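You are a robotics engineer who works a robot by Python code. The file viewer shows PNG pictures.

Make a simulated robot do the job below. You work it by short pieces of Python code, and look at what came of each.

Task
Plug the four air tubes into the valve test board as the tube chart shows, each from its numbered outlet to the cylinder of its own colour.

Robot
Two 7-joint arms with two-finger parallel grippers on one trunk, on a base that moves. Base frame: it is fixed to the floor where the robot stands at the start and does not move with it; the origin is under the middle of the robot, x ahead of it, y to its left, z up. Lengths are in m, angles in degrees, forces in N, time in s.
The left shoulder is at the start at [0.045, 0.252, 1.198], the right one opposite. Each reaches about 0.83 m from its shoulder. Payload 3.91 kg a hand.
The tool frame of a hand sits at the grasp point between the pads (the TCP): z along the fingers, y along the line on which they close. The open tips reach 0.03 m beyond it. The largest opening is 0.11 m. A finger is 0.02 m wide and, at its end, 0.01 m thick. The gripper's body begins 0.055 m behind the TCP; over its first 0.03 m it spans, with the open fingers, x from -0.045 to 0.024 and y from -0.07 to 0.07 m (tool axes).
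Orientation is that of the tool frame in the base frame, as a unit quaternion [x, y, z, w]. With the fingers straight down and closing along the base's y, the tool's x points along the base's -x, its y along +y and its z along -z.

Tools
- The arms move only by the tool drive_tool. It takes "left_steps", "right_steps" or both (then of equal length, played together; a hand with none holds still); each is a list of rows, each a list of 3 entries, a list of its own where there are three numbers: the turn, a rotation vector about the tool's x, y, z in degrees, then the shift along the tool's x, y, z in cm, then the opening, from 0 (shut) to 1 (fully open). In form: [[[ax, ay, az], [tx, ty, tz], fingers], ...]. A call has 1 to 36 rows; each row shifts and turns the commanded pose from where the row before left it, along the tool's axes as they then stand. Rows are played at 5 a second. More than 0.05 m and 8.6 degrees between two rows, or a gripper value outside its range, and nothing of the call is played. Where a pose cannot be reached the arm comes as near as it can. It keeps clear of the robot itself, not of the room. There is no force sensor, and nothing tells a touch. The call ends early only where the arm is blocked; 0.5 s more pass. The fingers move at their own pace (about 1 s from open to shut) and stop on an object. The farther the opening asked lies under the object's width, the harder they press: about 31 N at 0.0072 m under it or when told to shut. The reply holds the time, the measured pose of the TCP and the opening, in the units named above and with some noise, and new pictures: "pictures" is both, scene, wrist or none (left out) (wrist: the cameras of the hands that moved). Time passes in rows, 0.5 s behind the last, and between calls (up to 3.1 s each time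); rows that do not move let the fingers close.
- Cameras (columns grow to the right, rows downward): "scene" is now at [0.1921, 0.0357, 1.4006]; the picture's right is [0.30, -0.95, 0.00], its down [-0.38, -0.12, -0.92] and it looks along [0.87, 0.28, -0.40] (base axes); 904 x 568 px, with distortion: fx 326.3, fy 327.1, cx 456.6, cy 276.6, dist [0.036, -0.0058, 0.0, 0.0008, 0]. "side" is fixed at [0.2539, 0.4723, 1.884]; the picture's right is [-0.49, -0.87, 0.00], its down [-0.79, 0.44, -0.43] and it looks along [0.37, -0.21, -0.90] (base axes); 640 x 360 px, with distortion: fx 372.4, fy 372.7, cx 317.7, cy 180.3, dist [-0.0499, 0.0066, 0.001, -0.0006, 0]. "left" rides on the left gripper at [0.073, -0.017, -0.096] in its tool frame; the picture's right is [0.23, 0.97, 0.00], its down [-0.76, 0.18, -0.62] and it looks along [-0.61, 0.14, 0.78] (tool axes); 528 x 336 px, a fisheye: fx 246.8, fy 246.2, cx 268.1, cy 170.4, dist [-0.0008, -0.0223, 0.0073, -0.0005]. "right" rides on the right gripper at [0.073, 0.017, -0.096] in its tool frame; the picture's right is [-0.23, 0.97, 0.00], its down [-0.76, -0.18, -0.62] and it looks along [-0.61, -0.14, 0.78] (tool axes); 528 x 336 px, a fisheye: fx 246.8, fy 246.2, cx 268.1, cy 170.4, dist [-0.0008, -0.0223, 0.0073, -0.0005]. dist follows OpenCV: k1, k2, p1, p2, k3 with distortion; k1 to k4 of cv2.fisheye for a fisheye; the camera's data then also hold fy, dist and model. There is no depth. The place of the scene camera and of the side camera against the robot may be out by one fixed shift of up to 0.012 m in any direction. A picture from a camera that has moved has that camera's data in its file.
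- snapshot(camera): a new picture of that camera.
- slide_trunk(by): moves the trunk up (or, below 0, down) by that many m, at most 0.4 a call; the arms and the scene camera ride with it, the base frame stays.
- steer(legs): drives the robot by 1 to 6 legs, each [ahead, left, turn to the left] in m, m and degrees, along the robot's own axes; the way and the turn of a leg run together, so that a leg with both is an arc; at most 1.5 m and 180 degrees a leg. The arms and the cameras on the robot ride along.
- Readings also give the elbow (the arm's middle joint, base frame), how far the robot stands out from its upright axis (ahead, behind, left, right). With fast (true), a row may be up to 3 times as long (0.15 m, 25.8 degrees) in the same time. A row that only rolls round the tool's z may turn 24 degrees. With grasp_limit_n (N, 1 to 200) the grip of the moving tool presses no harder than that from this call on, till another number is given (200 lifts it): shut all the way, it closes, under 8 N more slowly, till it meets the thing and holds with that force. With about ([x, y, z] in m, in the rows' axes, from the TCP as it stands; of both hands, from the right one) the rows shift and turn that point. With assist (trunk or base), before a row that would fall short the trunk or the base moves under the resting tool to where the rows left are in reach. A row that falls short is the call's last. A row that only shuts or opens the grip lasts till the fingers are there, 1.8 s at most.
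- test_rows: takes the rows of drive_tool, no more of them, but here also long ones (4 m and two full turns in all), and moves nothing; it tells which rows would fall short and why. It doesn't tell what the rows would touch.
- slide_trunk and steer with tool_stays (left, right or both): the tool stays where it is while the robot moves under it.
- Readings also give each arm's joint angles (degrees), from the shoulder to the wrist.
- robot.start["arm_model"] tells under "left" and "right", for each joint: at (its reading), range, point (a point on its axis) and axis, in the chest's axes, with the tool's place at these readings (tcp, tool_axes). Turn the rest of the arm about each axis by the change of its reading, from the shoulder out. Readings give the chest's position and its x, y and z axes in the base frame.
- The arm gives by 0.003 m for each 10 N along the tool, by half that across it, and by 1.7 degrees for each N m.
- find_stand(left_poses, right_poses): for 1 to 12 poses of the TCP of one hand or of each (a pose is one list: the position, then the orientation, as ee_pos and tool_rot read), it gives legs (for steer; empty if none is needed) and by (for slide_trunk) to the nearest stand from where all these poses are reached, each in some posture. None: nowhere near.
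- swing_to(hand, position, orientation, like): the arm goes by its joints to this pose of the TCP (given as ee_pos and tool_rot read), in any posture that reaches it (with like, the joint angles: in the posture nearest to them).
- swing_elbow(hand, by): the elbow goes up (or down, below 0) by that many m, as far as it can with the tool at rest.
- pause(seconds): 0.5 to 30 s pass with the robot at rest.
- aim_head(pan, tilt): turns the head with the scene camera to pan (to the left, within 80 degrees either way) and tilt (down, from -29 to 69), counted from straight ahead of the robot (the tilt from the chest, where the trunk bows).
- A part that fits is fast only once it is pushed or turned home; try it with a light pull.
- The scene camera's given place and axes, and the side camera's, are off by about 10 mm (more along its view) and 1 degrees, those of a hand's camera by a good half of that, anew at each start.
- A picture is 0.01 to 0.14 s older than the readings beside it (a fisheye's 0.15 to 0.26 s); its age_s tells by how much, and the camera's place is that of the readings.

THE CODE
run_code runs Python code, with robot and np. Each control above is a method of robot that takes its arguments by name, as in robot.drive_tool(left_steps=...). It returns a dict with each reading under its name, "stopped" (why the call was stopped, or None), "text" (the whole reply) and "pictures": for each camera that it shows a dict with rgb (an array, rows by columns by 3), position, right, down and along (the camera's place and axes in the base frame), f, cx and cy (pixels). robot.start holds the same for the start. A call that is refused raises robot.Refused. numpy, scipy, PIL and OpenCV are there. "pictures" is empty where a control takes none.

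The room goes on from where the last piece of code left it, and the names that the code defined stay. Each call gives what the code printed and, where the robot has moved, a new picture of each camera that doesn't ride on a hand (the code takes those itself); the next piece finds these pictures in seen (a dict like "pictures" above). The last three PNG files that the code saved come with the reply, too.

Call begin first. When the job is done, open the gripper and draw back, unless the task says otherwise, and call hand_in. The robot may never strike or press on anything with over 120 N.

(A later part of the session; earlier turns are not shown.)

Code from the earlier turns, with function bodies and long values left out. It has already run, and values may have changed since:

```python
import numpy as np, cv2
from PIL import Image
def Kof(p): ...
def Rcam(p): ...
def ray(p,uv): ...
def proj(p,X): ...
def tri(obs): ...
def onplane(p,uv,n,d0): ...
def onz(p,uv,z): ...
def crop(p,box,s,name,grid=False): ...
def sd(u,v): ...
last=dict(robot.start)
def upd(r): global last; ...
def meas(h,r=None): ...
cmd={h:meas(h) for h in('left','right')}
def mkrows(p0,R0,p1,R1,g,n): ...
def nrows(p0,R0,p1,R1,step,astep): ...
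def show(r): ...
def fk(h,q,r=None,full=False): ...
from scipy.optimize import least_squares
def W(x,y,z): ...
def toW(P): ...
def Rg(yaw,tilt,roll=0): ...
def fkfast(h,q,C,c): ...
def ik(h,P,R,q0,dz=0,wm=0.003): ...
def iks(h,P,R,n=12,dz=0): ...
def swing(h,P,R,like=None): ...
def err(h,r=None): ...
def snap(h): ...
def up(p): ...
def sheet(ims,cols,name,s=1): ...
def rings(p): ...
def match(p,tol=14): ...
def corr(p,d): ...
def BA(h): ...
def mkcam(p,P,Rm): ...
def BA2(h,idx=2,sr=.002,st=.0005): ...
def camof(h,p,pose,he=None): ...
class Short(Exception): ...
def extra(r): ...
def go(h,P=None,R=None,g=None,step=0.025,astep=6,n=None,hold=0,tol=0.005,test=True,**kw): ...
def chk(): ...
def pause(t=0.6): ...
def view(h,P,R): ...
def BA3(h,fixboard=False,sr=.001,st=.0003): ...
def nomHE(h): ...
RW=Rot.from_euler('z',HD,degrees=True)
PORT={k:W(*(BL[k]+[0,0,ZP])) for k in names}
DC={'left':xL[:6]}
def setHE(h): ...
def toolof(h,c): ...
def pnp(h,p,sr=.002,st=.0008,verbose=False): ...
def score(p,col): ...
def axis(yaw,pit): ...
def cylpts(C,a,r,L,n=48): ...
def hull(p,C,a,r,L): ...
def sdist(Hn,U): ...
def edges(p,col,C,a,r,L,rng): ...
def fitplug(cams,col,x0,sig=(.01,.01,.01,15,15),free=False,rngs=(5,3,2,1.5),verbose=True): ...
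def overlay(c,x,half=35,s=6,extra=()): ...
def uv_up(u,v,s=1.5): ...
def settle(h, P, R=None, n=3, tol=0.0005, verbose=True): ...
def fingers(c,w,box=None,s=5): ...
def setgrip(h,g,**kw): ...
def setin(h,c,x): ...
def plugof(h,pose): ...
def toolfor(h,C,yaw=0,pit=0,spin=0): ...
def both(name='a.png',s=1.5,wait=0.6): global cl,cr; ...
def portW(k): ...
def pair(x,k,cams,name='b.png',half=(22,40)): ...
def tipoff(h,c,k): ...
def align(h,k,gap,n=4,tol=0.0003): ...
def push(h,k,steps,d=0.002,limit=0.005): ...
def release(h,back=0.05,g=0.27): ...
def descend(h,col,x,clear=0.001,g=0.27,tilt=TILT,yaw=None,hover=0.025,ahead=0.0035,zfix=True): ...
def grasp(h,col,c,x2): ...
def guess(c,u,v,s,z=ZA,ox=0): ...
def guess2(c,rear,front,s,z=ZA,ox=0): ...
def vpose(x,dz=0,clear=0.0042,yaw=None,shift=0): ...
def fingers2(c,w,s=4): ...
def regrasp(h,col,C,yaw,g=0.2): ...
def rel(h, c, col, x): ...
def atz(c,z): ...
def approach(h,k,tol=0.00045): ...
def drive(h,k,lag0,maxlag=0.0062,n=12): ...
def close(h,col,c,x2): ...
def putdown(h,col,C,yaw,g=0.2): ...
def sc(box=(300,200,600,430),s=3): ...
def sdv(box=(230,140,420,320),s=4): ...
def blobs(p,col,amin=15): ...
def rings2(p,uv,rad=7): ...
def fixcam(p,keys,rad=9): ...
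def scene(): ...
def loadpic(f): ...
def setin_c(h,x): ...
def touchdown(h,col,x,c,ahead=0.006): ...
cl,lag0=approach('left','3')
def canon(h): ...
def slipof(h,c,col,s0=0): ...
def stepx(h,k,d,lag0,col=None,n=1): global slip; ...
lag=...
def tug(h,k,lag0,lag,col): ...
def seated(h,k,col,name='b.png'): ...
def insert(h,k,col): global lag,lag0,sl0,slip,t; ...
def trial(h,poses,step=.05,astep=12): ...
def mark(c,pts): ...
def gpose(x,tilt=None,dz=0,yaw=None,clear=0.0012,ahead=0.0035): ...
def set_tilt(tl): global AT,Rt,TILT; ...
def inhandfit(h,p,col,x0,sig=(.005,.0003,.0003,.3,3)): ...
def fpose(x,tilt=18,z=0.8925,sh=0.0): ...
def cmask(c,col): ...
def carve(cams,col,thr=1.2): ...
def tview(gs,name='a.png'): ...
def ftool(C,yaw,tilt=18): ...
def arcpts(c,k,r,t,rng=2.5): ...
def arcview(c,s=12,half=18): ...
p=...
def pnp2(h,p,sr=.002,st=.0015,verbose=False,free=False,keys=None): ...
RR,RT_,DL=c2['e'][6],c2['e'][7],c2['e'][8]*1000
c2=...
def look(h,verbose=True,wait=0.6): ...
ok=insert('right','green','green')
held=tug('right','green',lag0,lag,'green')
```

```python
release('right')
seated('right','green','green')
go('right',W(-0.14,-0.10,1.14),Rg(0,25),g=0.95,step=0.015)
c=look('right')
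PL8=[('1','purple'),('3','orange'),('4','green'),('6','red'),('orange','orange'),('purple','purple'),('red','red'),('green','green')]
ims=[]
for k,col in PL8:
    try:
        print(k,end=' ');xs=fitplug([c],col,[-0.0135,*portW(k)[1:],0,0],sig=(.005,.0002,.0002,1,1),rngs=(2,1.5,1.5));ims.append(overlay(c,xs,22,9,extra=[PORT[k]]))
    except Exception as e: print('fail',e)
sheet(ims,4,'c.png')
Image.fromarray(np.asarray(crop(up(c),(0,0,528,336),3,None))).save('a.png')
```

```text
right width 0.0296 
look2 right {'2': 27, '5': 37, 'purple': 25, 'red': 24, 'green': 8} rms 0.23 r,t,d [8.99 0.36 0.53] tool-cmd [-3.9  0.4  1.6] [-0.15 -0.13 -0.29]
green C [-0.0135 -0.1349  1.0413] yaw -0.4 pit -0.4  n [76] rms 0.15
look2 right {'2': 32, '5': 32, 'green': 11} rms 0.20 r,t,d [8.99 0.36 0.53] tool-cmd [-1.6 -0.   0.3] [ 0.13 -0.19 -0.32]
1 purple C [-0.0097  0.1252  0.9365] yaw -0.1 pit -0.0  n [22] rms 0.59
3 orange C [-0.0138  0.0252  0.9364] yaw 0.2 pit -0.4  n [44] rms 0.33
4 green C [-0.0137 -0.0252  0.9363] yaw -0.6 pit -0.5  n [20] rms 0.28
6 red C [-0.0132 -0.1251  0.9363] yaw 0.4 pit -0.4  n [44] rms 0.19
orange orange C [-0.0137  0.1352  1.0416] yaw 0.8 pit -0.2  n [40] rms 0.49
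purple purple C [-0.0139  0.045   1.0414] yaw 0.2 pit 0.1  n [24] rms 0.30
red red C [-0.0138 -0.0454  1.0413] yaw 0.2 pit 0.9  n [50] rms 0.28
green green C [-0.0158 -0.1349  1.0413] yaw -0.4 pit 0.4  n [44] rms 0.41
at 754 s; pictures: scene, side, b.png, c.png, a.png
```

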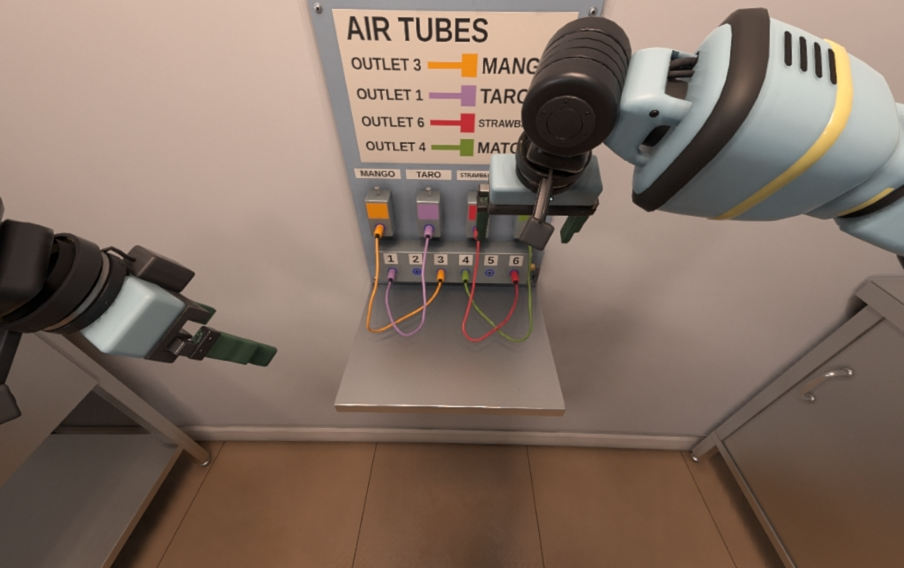

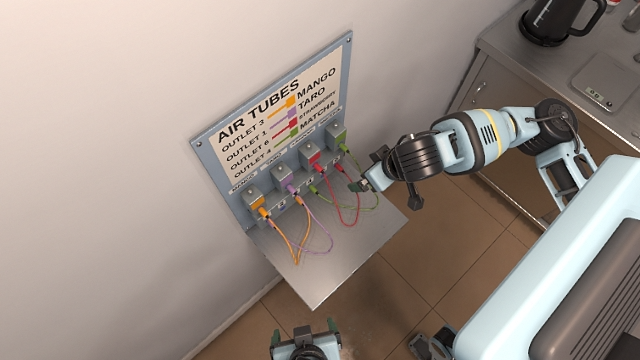

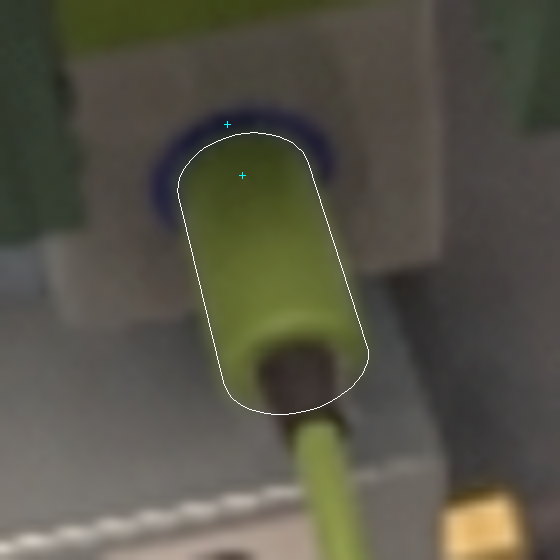

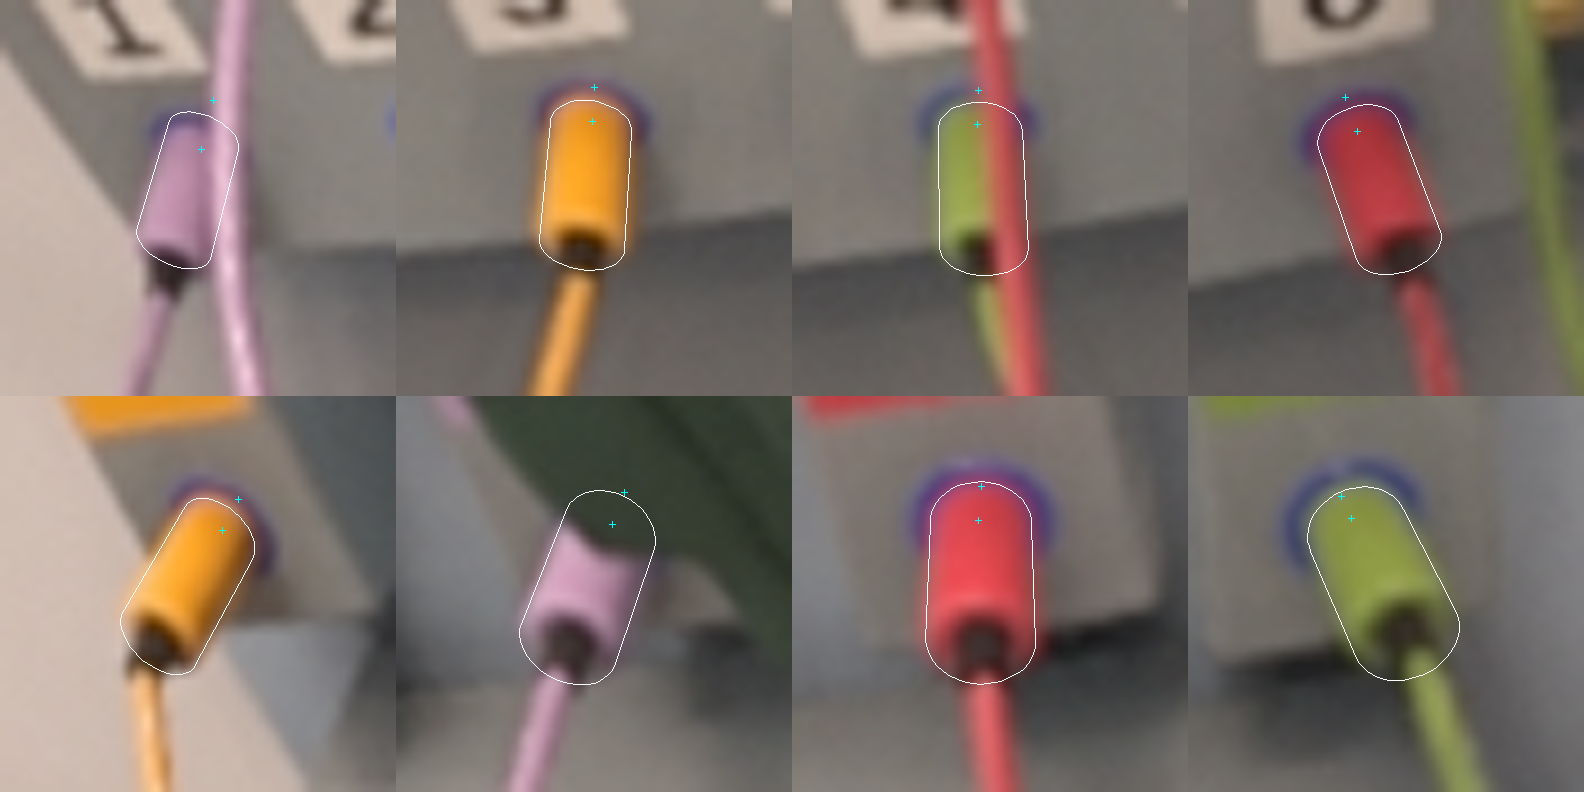

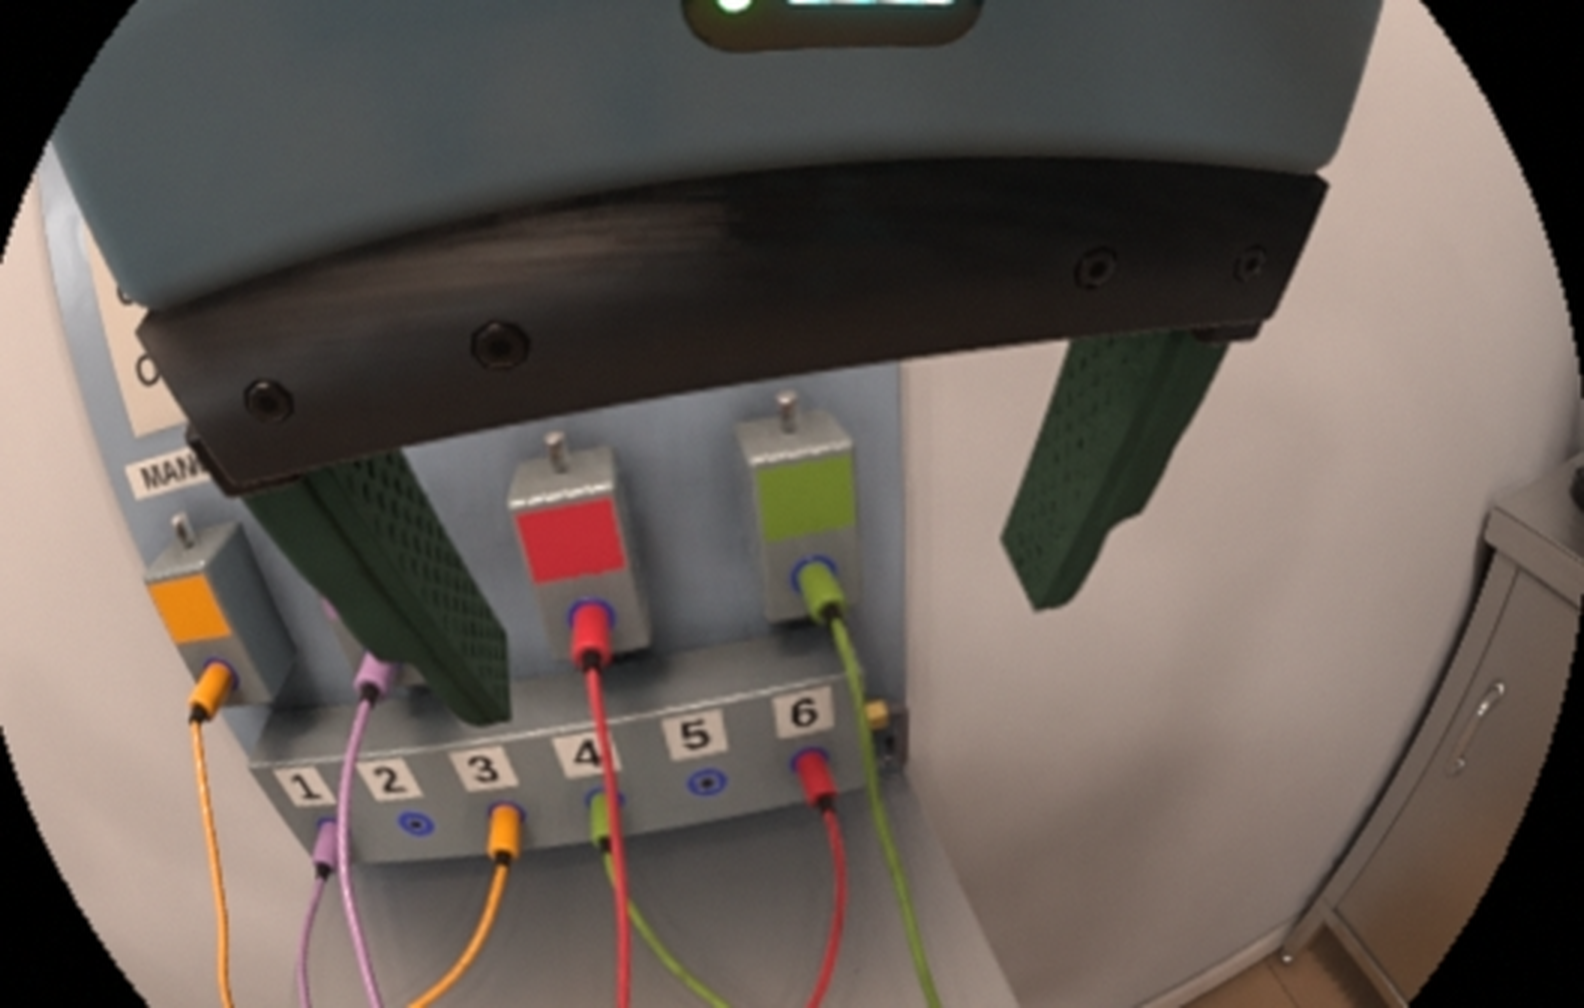

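```python
go('right',W(-0.13,-0.21,1.13),Rg(30,28),step=0.02)
go('right',W(-0.075,-0.215,1.095),Rg(55,28),step=0.015)
go('left',W(-0.12,0.24,1.02),Rg(-50,28),step=0.02)
cr=look('right');cl=look('left',wait=0)
ims=[]
for cc,lst in((cr,[('green','green'),('red','red'),('6','red'),('4','green')]),(cl,[('1','purple'),('3','orange'),('orange','orange'),('purple','purple')])):
    for k,col in lst:
        try:
            print(k,end=' ');xs=fitplug([cc],col,[-0.0135,*portW(k)[1:],0,0],sig=(.005,.0005,.0005,1,1),rngs=(2,1.5,1.5));ims.append(overlay(cc,xs,28,7,extra=[PORT[k]]))
        except Exception as e: print('fail',e)
sheet(ims,4,'c.png');sheet([up(cl),up(cr)],2,'a.png',1.8)
```

```text
look2 right {'5': 18, 'green': 21} rms 0.17 r,t,d [8.99 0.36 0.53] tool-cmd [-2.1  1.4 -0.1] [-0.03 -0.42 -0.01]
look2 left {'1': 15, '2': 35, '5': 13} rms 0.24 r,t,d [8.99 0.36 0.53] tool-cmd [-1.6  0.3  0.1] [-0.11  0.49 -0.16]
green green C [-0.014  -0.135   1.0413] yaw 0.2 pit -0.6  n [62] rms 0.23
red red C [-0.0132 -0.0451  1.0409] yaw 0.4 pit 0.3  n [54] rms 0.25
6 red C [-0.0125 -0.1246  0.9362] yaw 2.1 pit 0.1  n [54] rms 0.46
4 green C [-0.014  -0.0244  0.9367] yaw 1.2 pit 5.1  n [36] rms 0.55
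1 purple C [-0.0111  0.125   0.9366] yaw 0.2 pit 0.4  n [34] rms 0.37
3 orange C [-0.0144  0.0247  0.9371] yaw -0.2 pit 0.0  n [34] rms 0.40
orange orange C [-0.0135  0.135   1.0413] yaw 0.0 pit 0.0  n [0] rms -1.00
purple purple C [-0.0135  0.045   1.0413] yaw 0.0 pit 0.0  n [0] rms -1.00
at 760 s; pictures: scene, side, c.png, a.png
```

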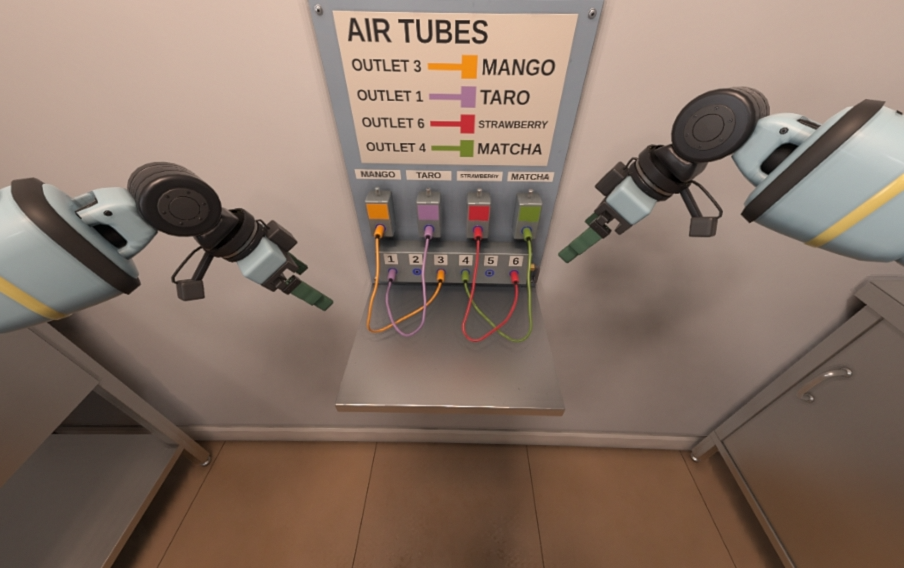

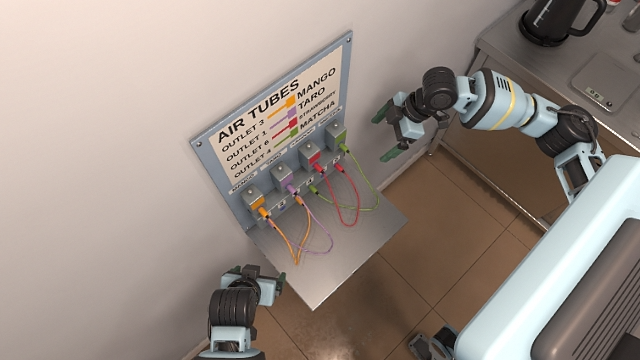

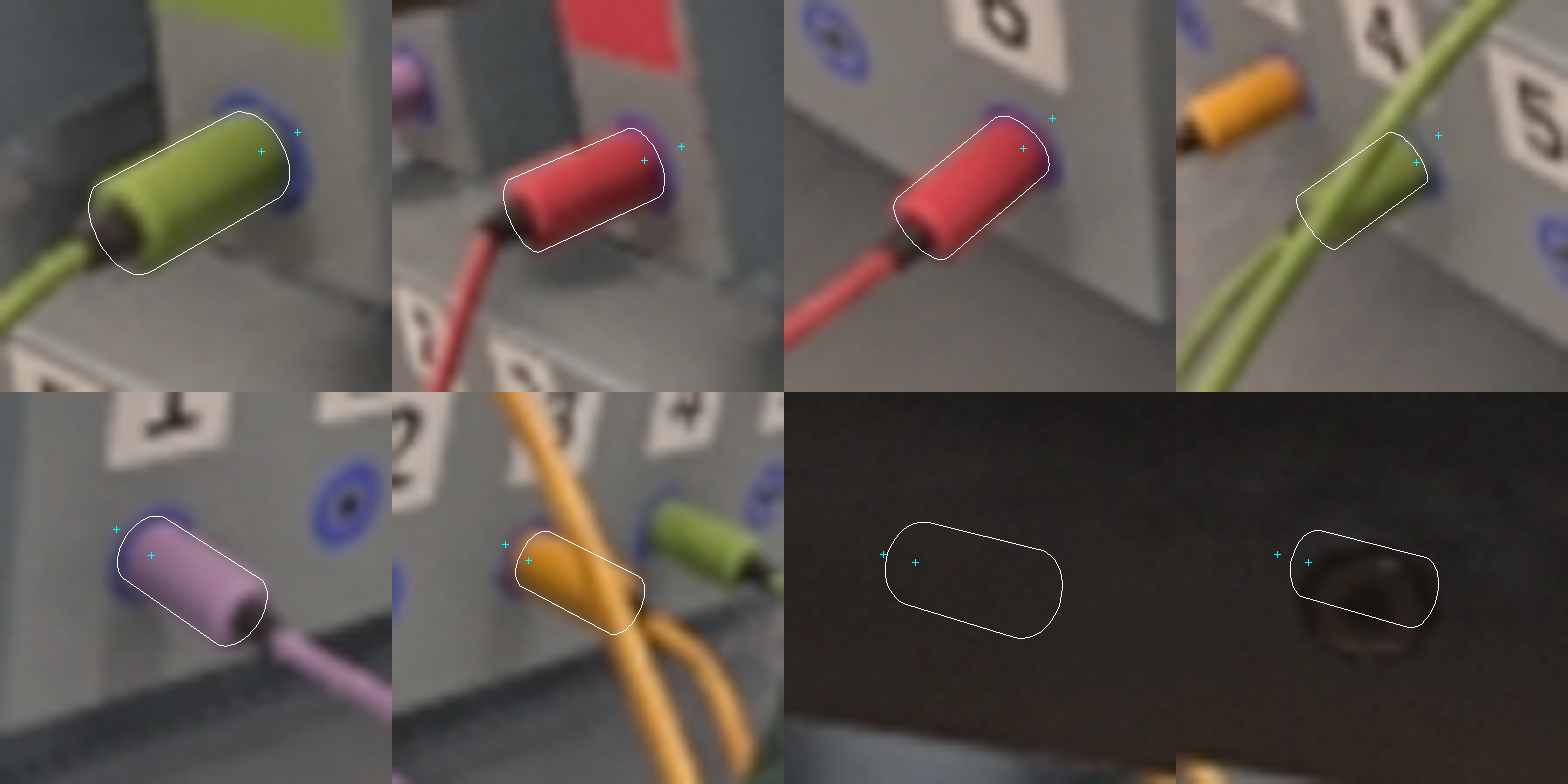

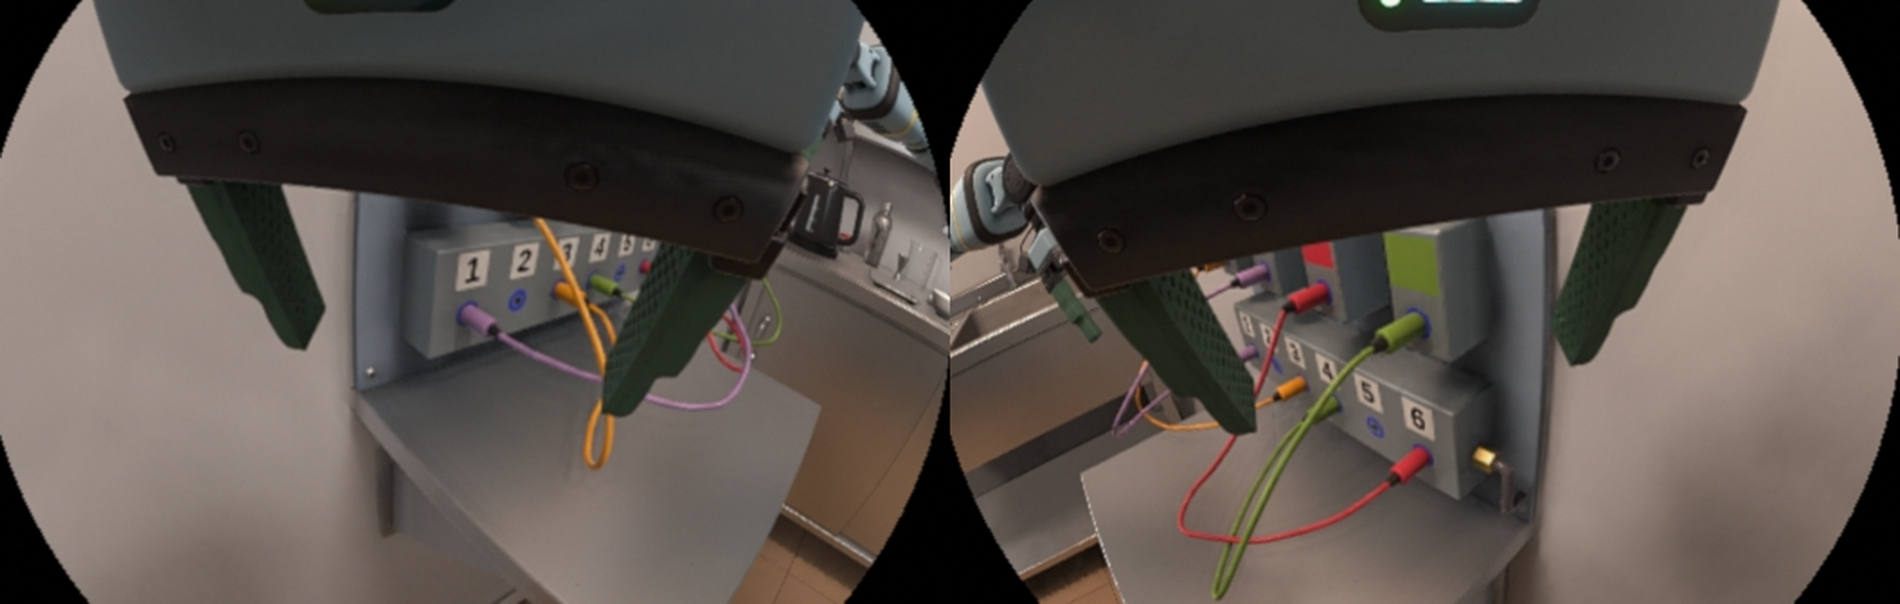

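```python
go('right',W(-0.24,-0.30,1.10),Rg(30,25),g=1.0,step=0.025)
go('left',W(-0.27,0.30,1.08),Rg(-25,25),g=1.0,step=0.025)
pause(3)
Image.fromarray(sc((320,0,620,420),3.2)).save('a.png')
print(last['left_width'],last['right_width'])
```

```text
0.11 0.11
at 767 s; pictures: scene, side, a.png
```

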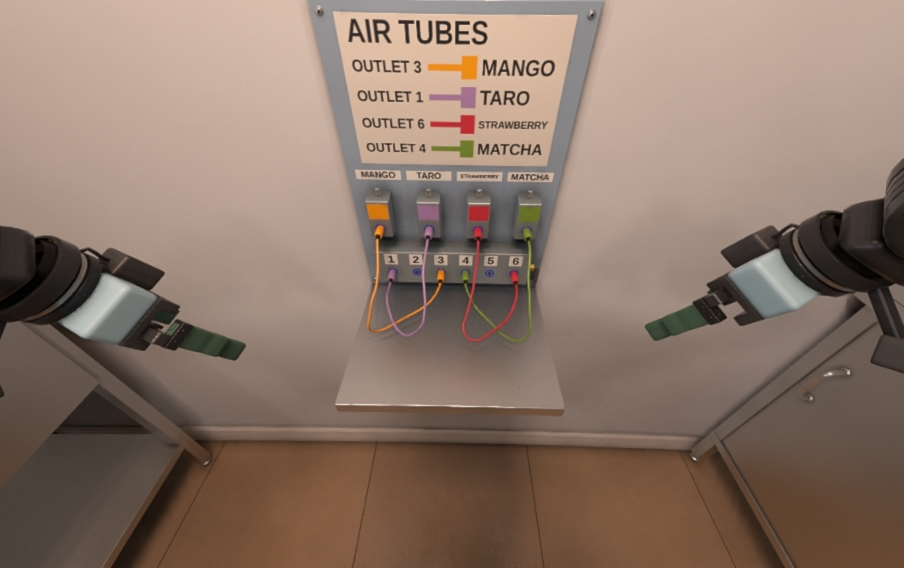

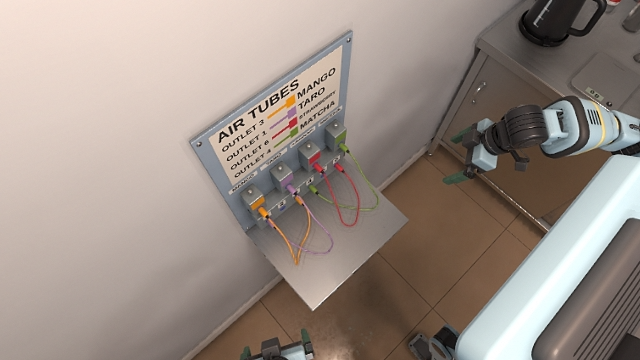

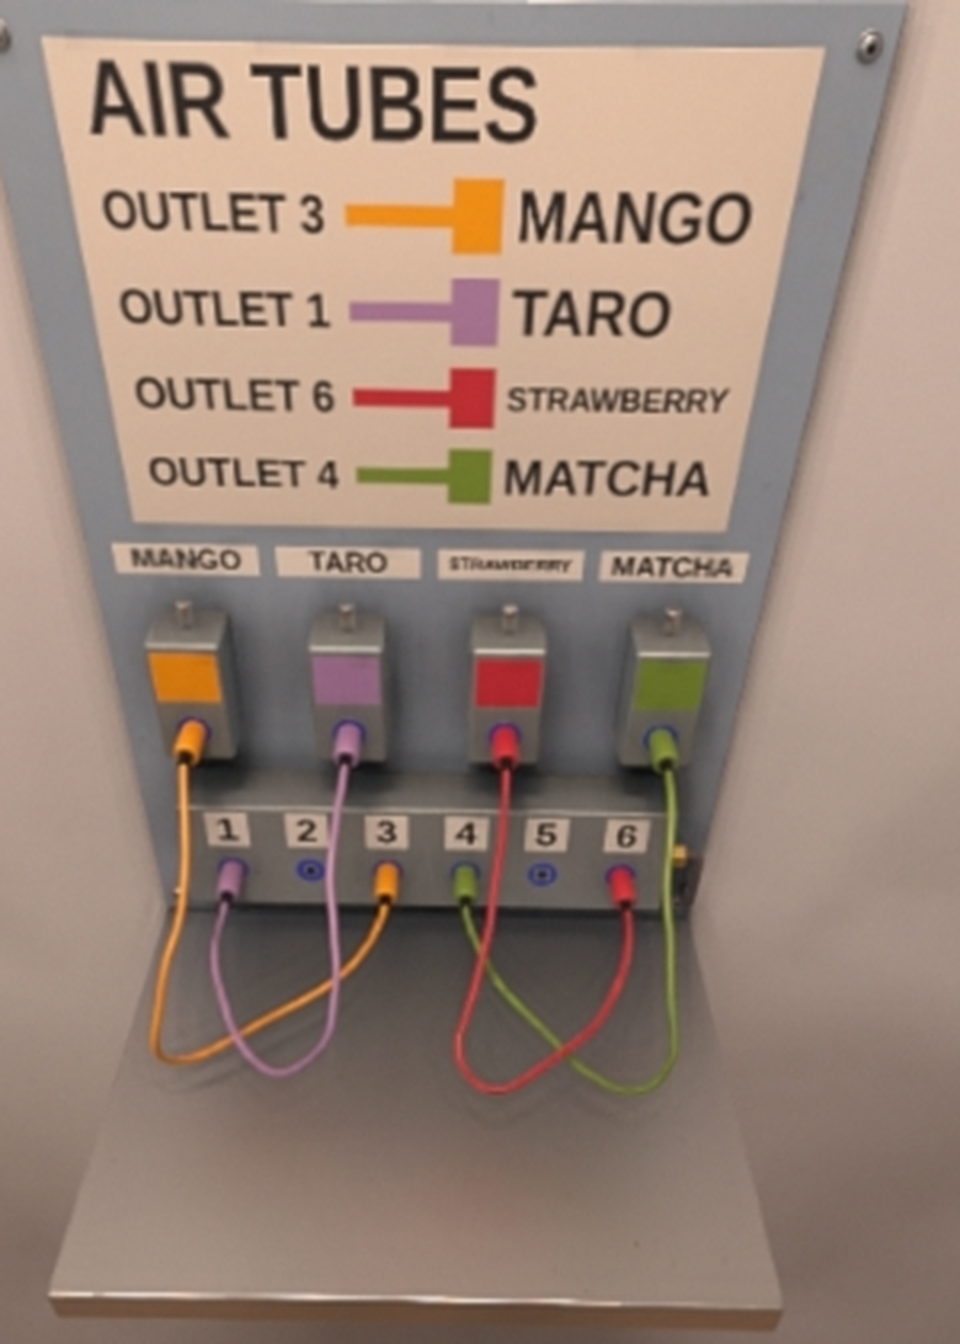

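Request:
hand_in()

```text
Handed in.
```

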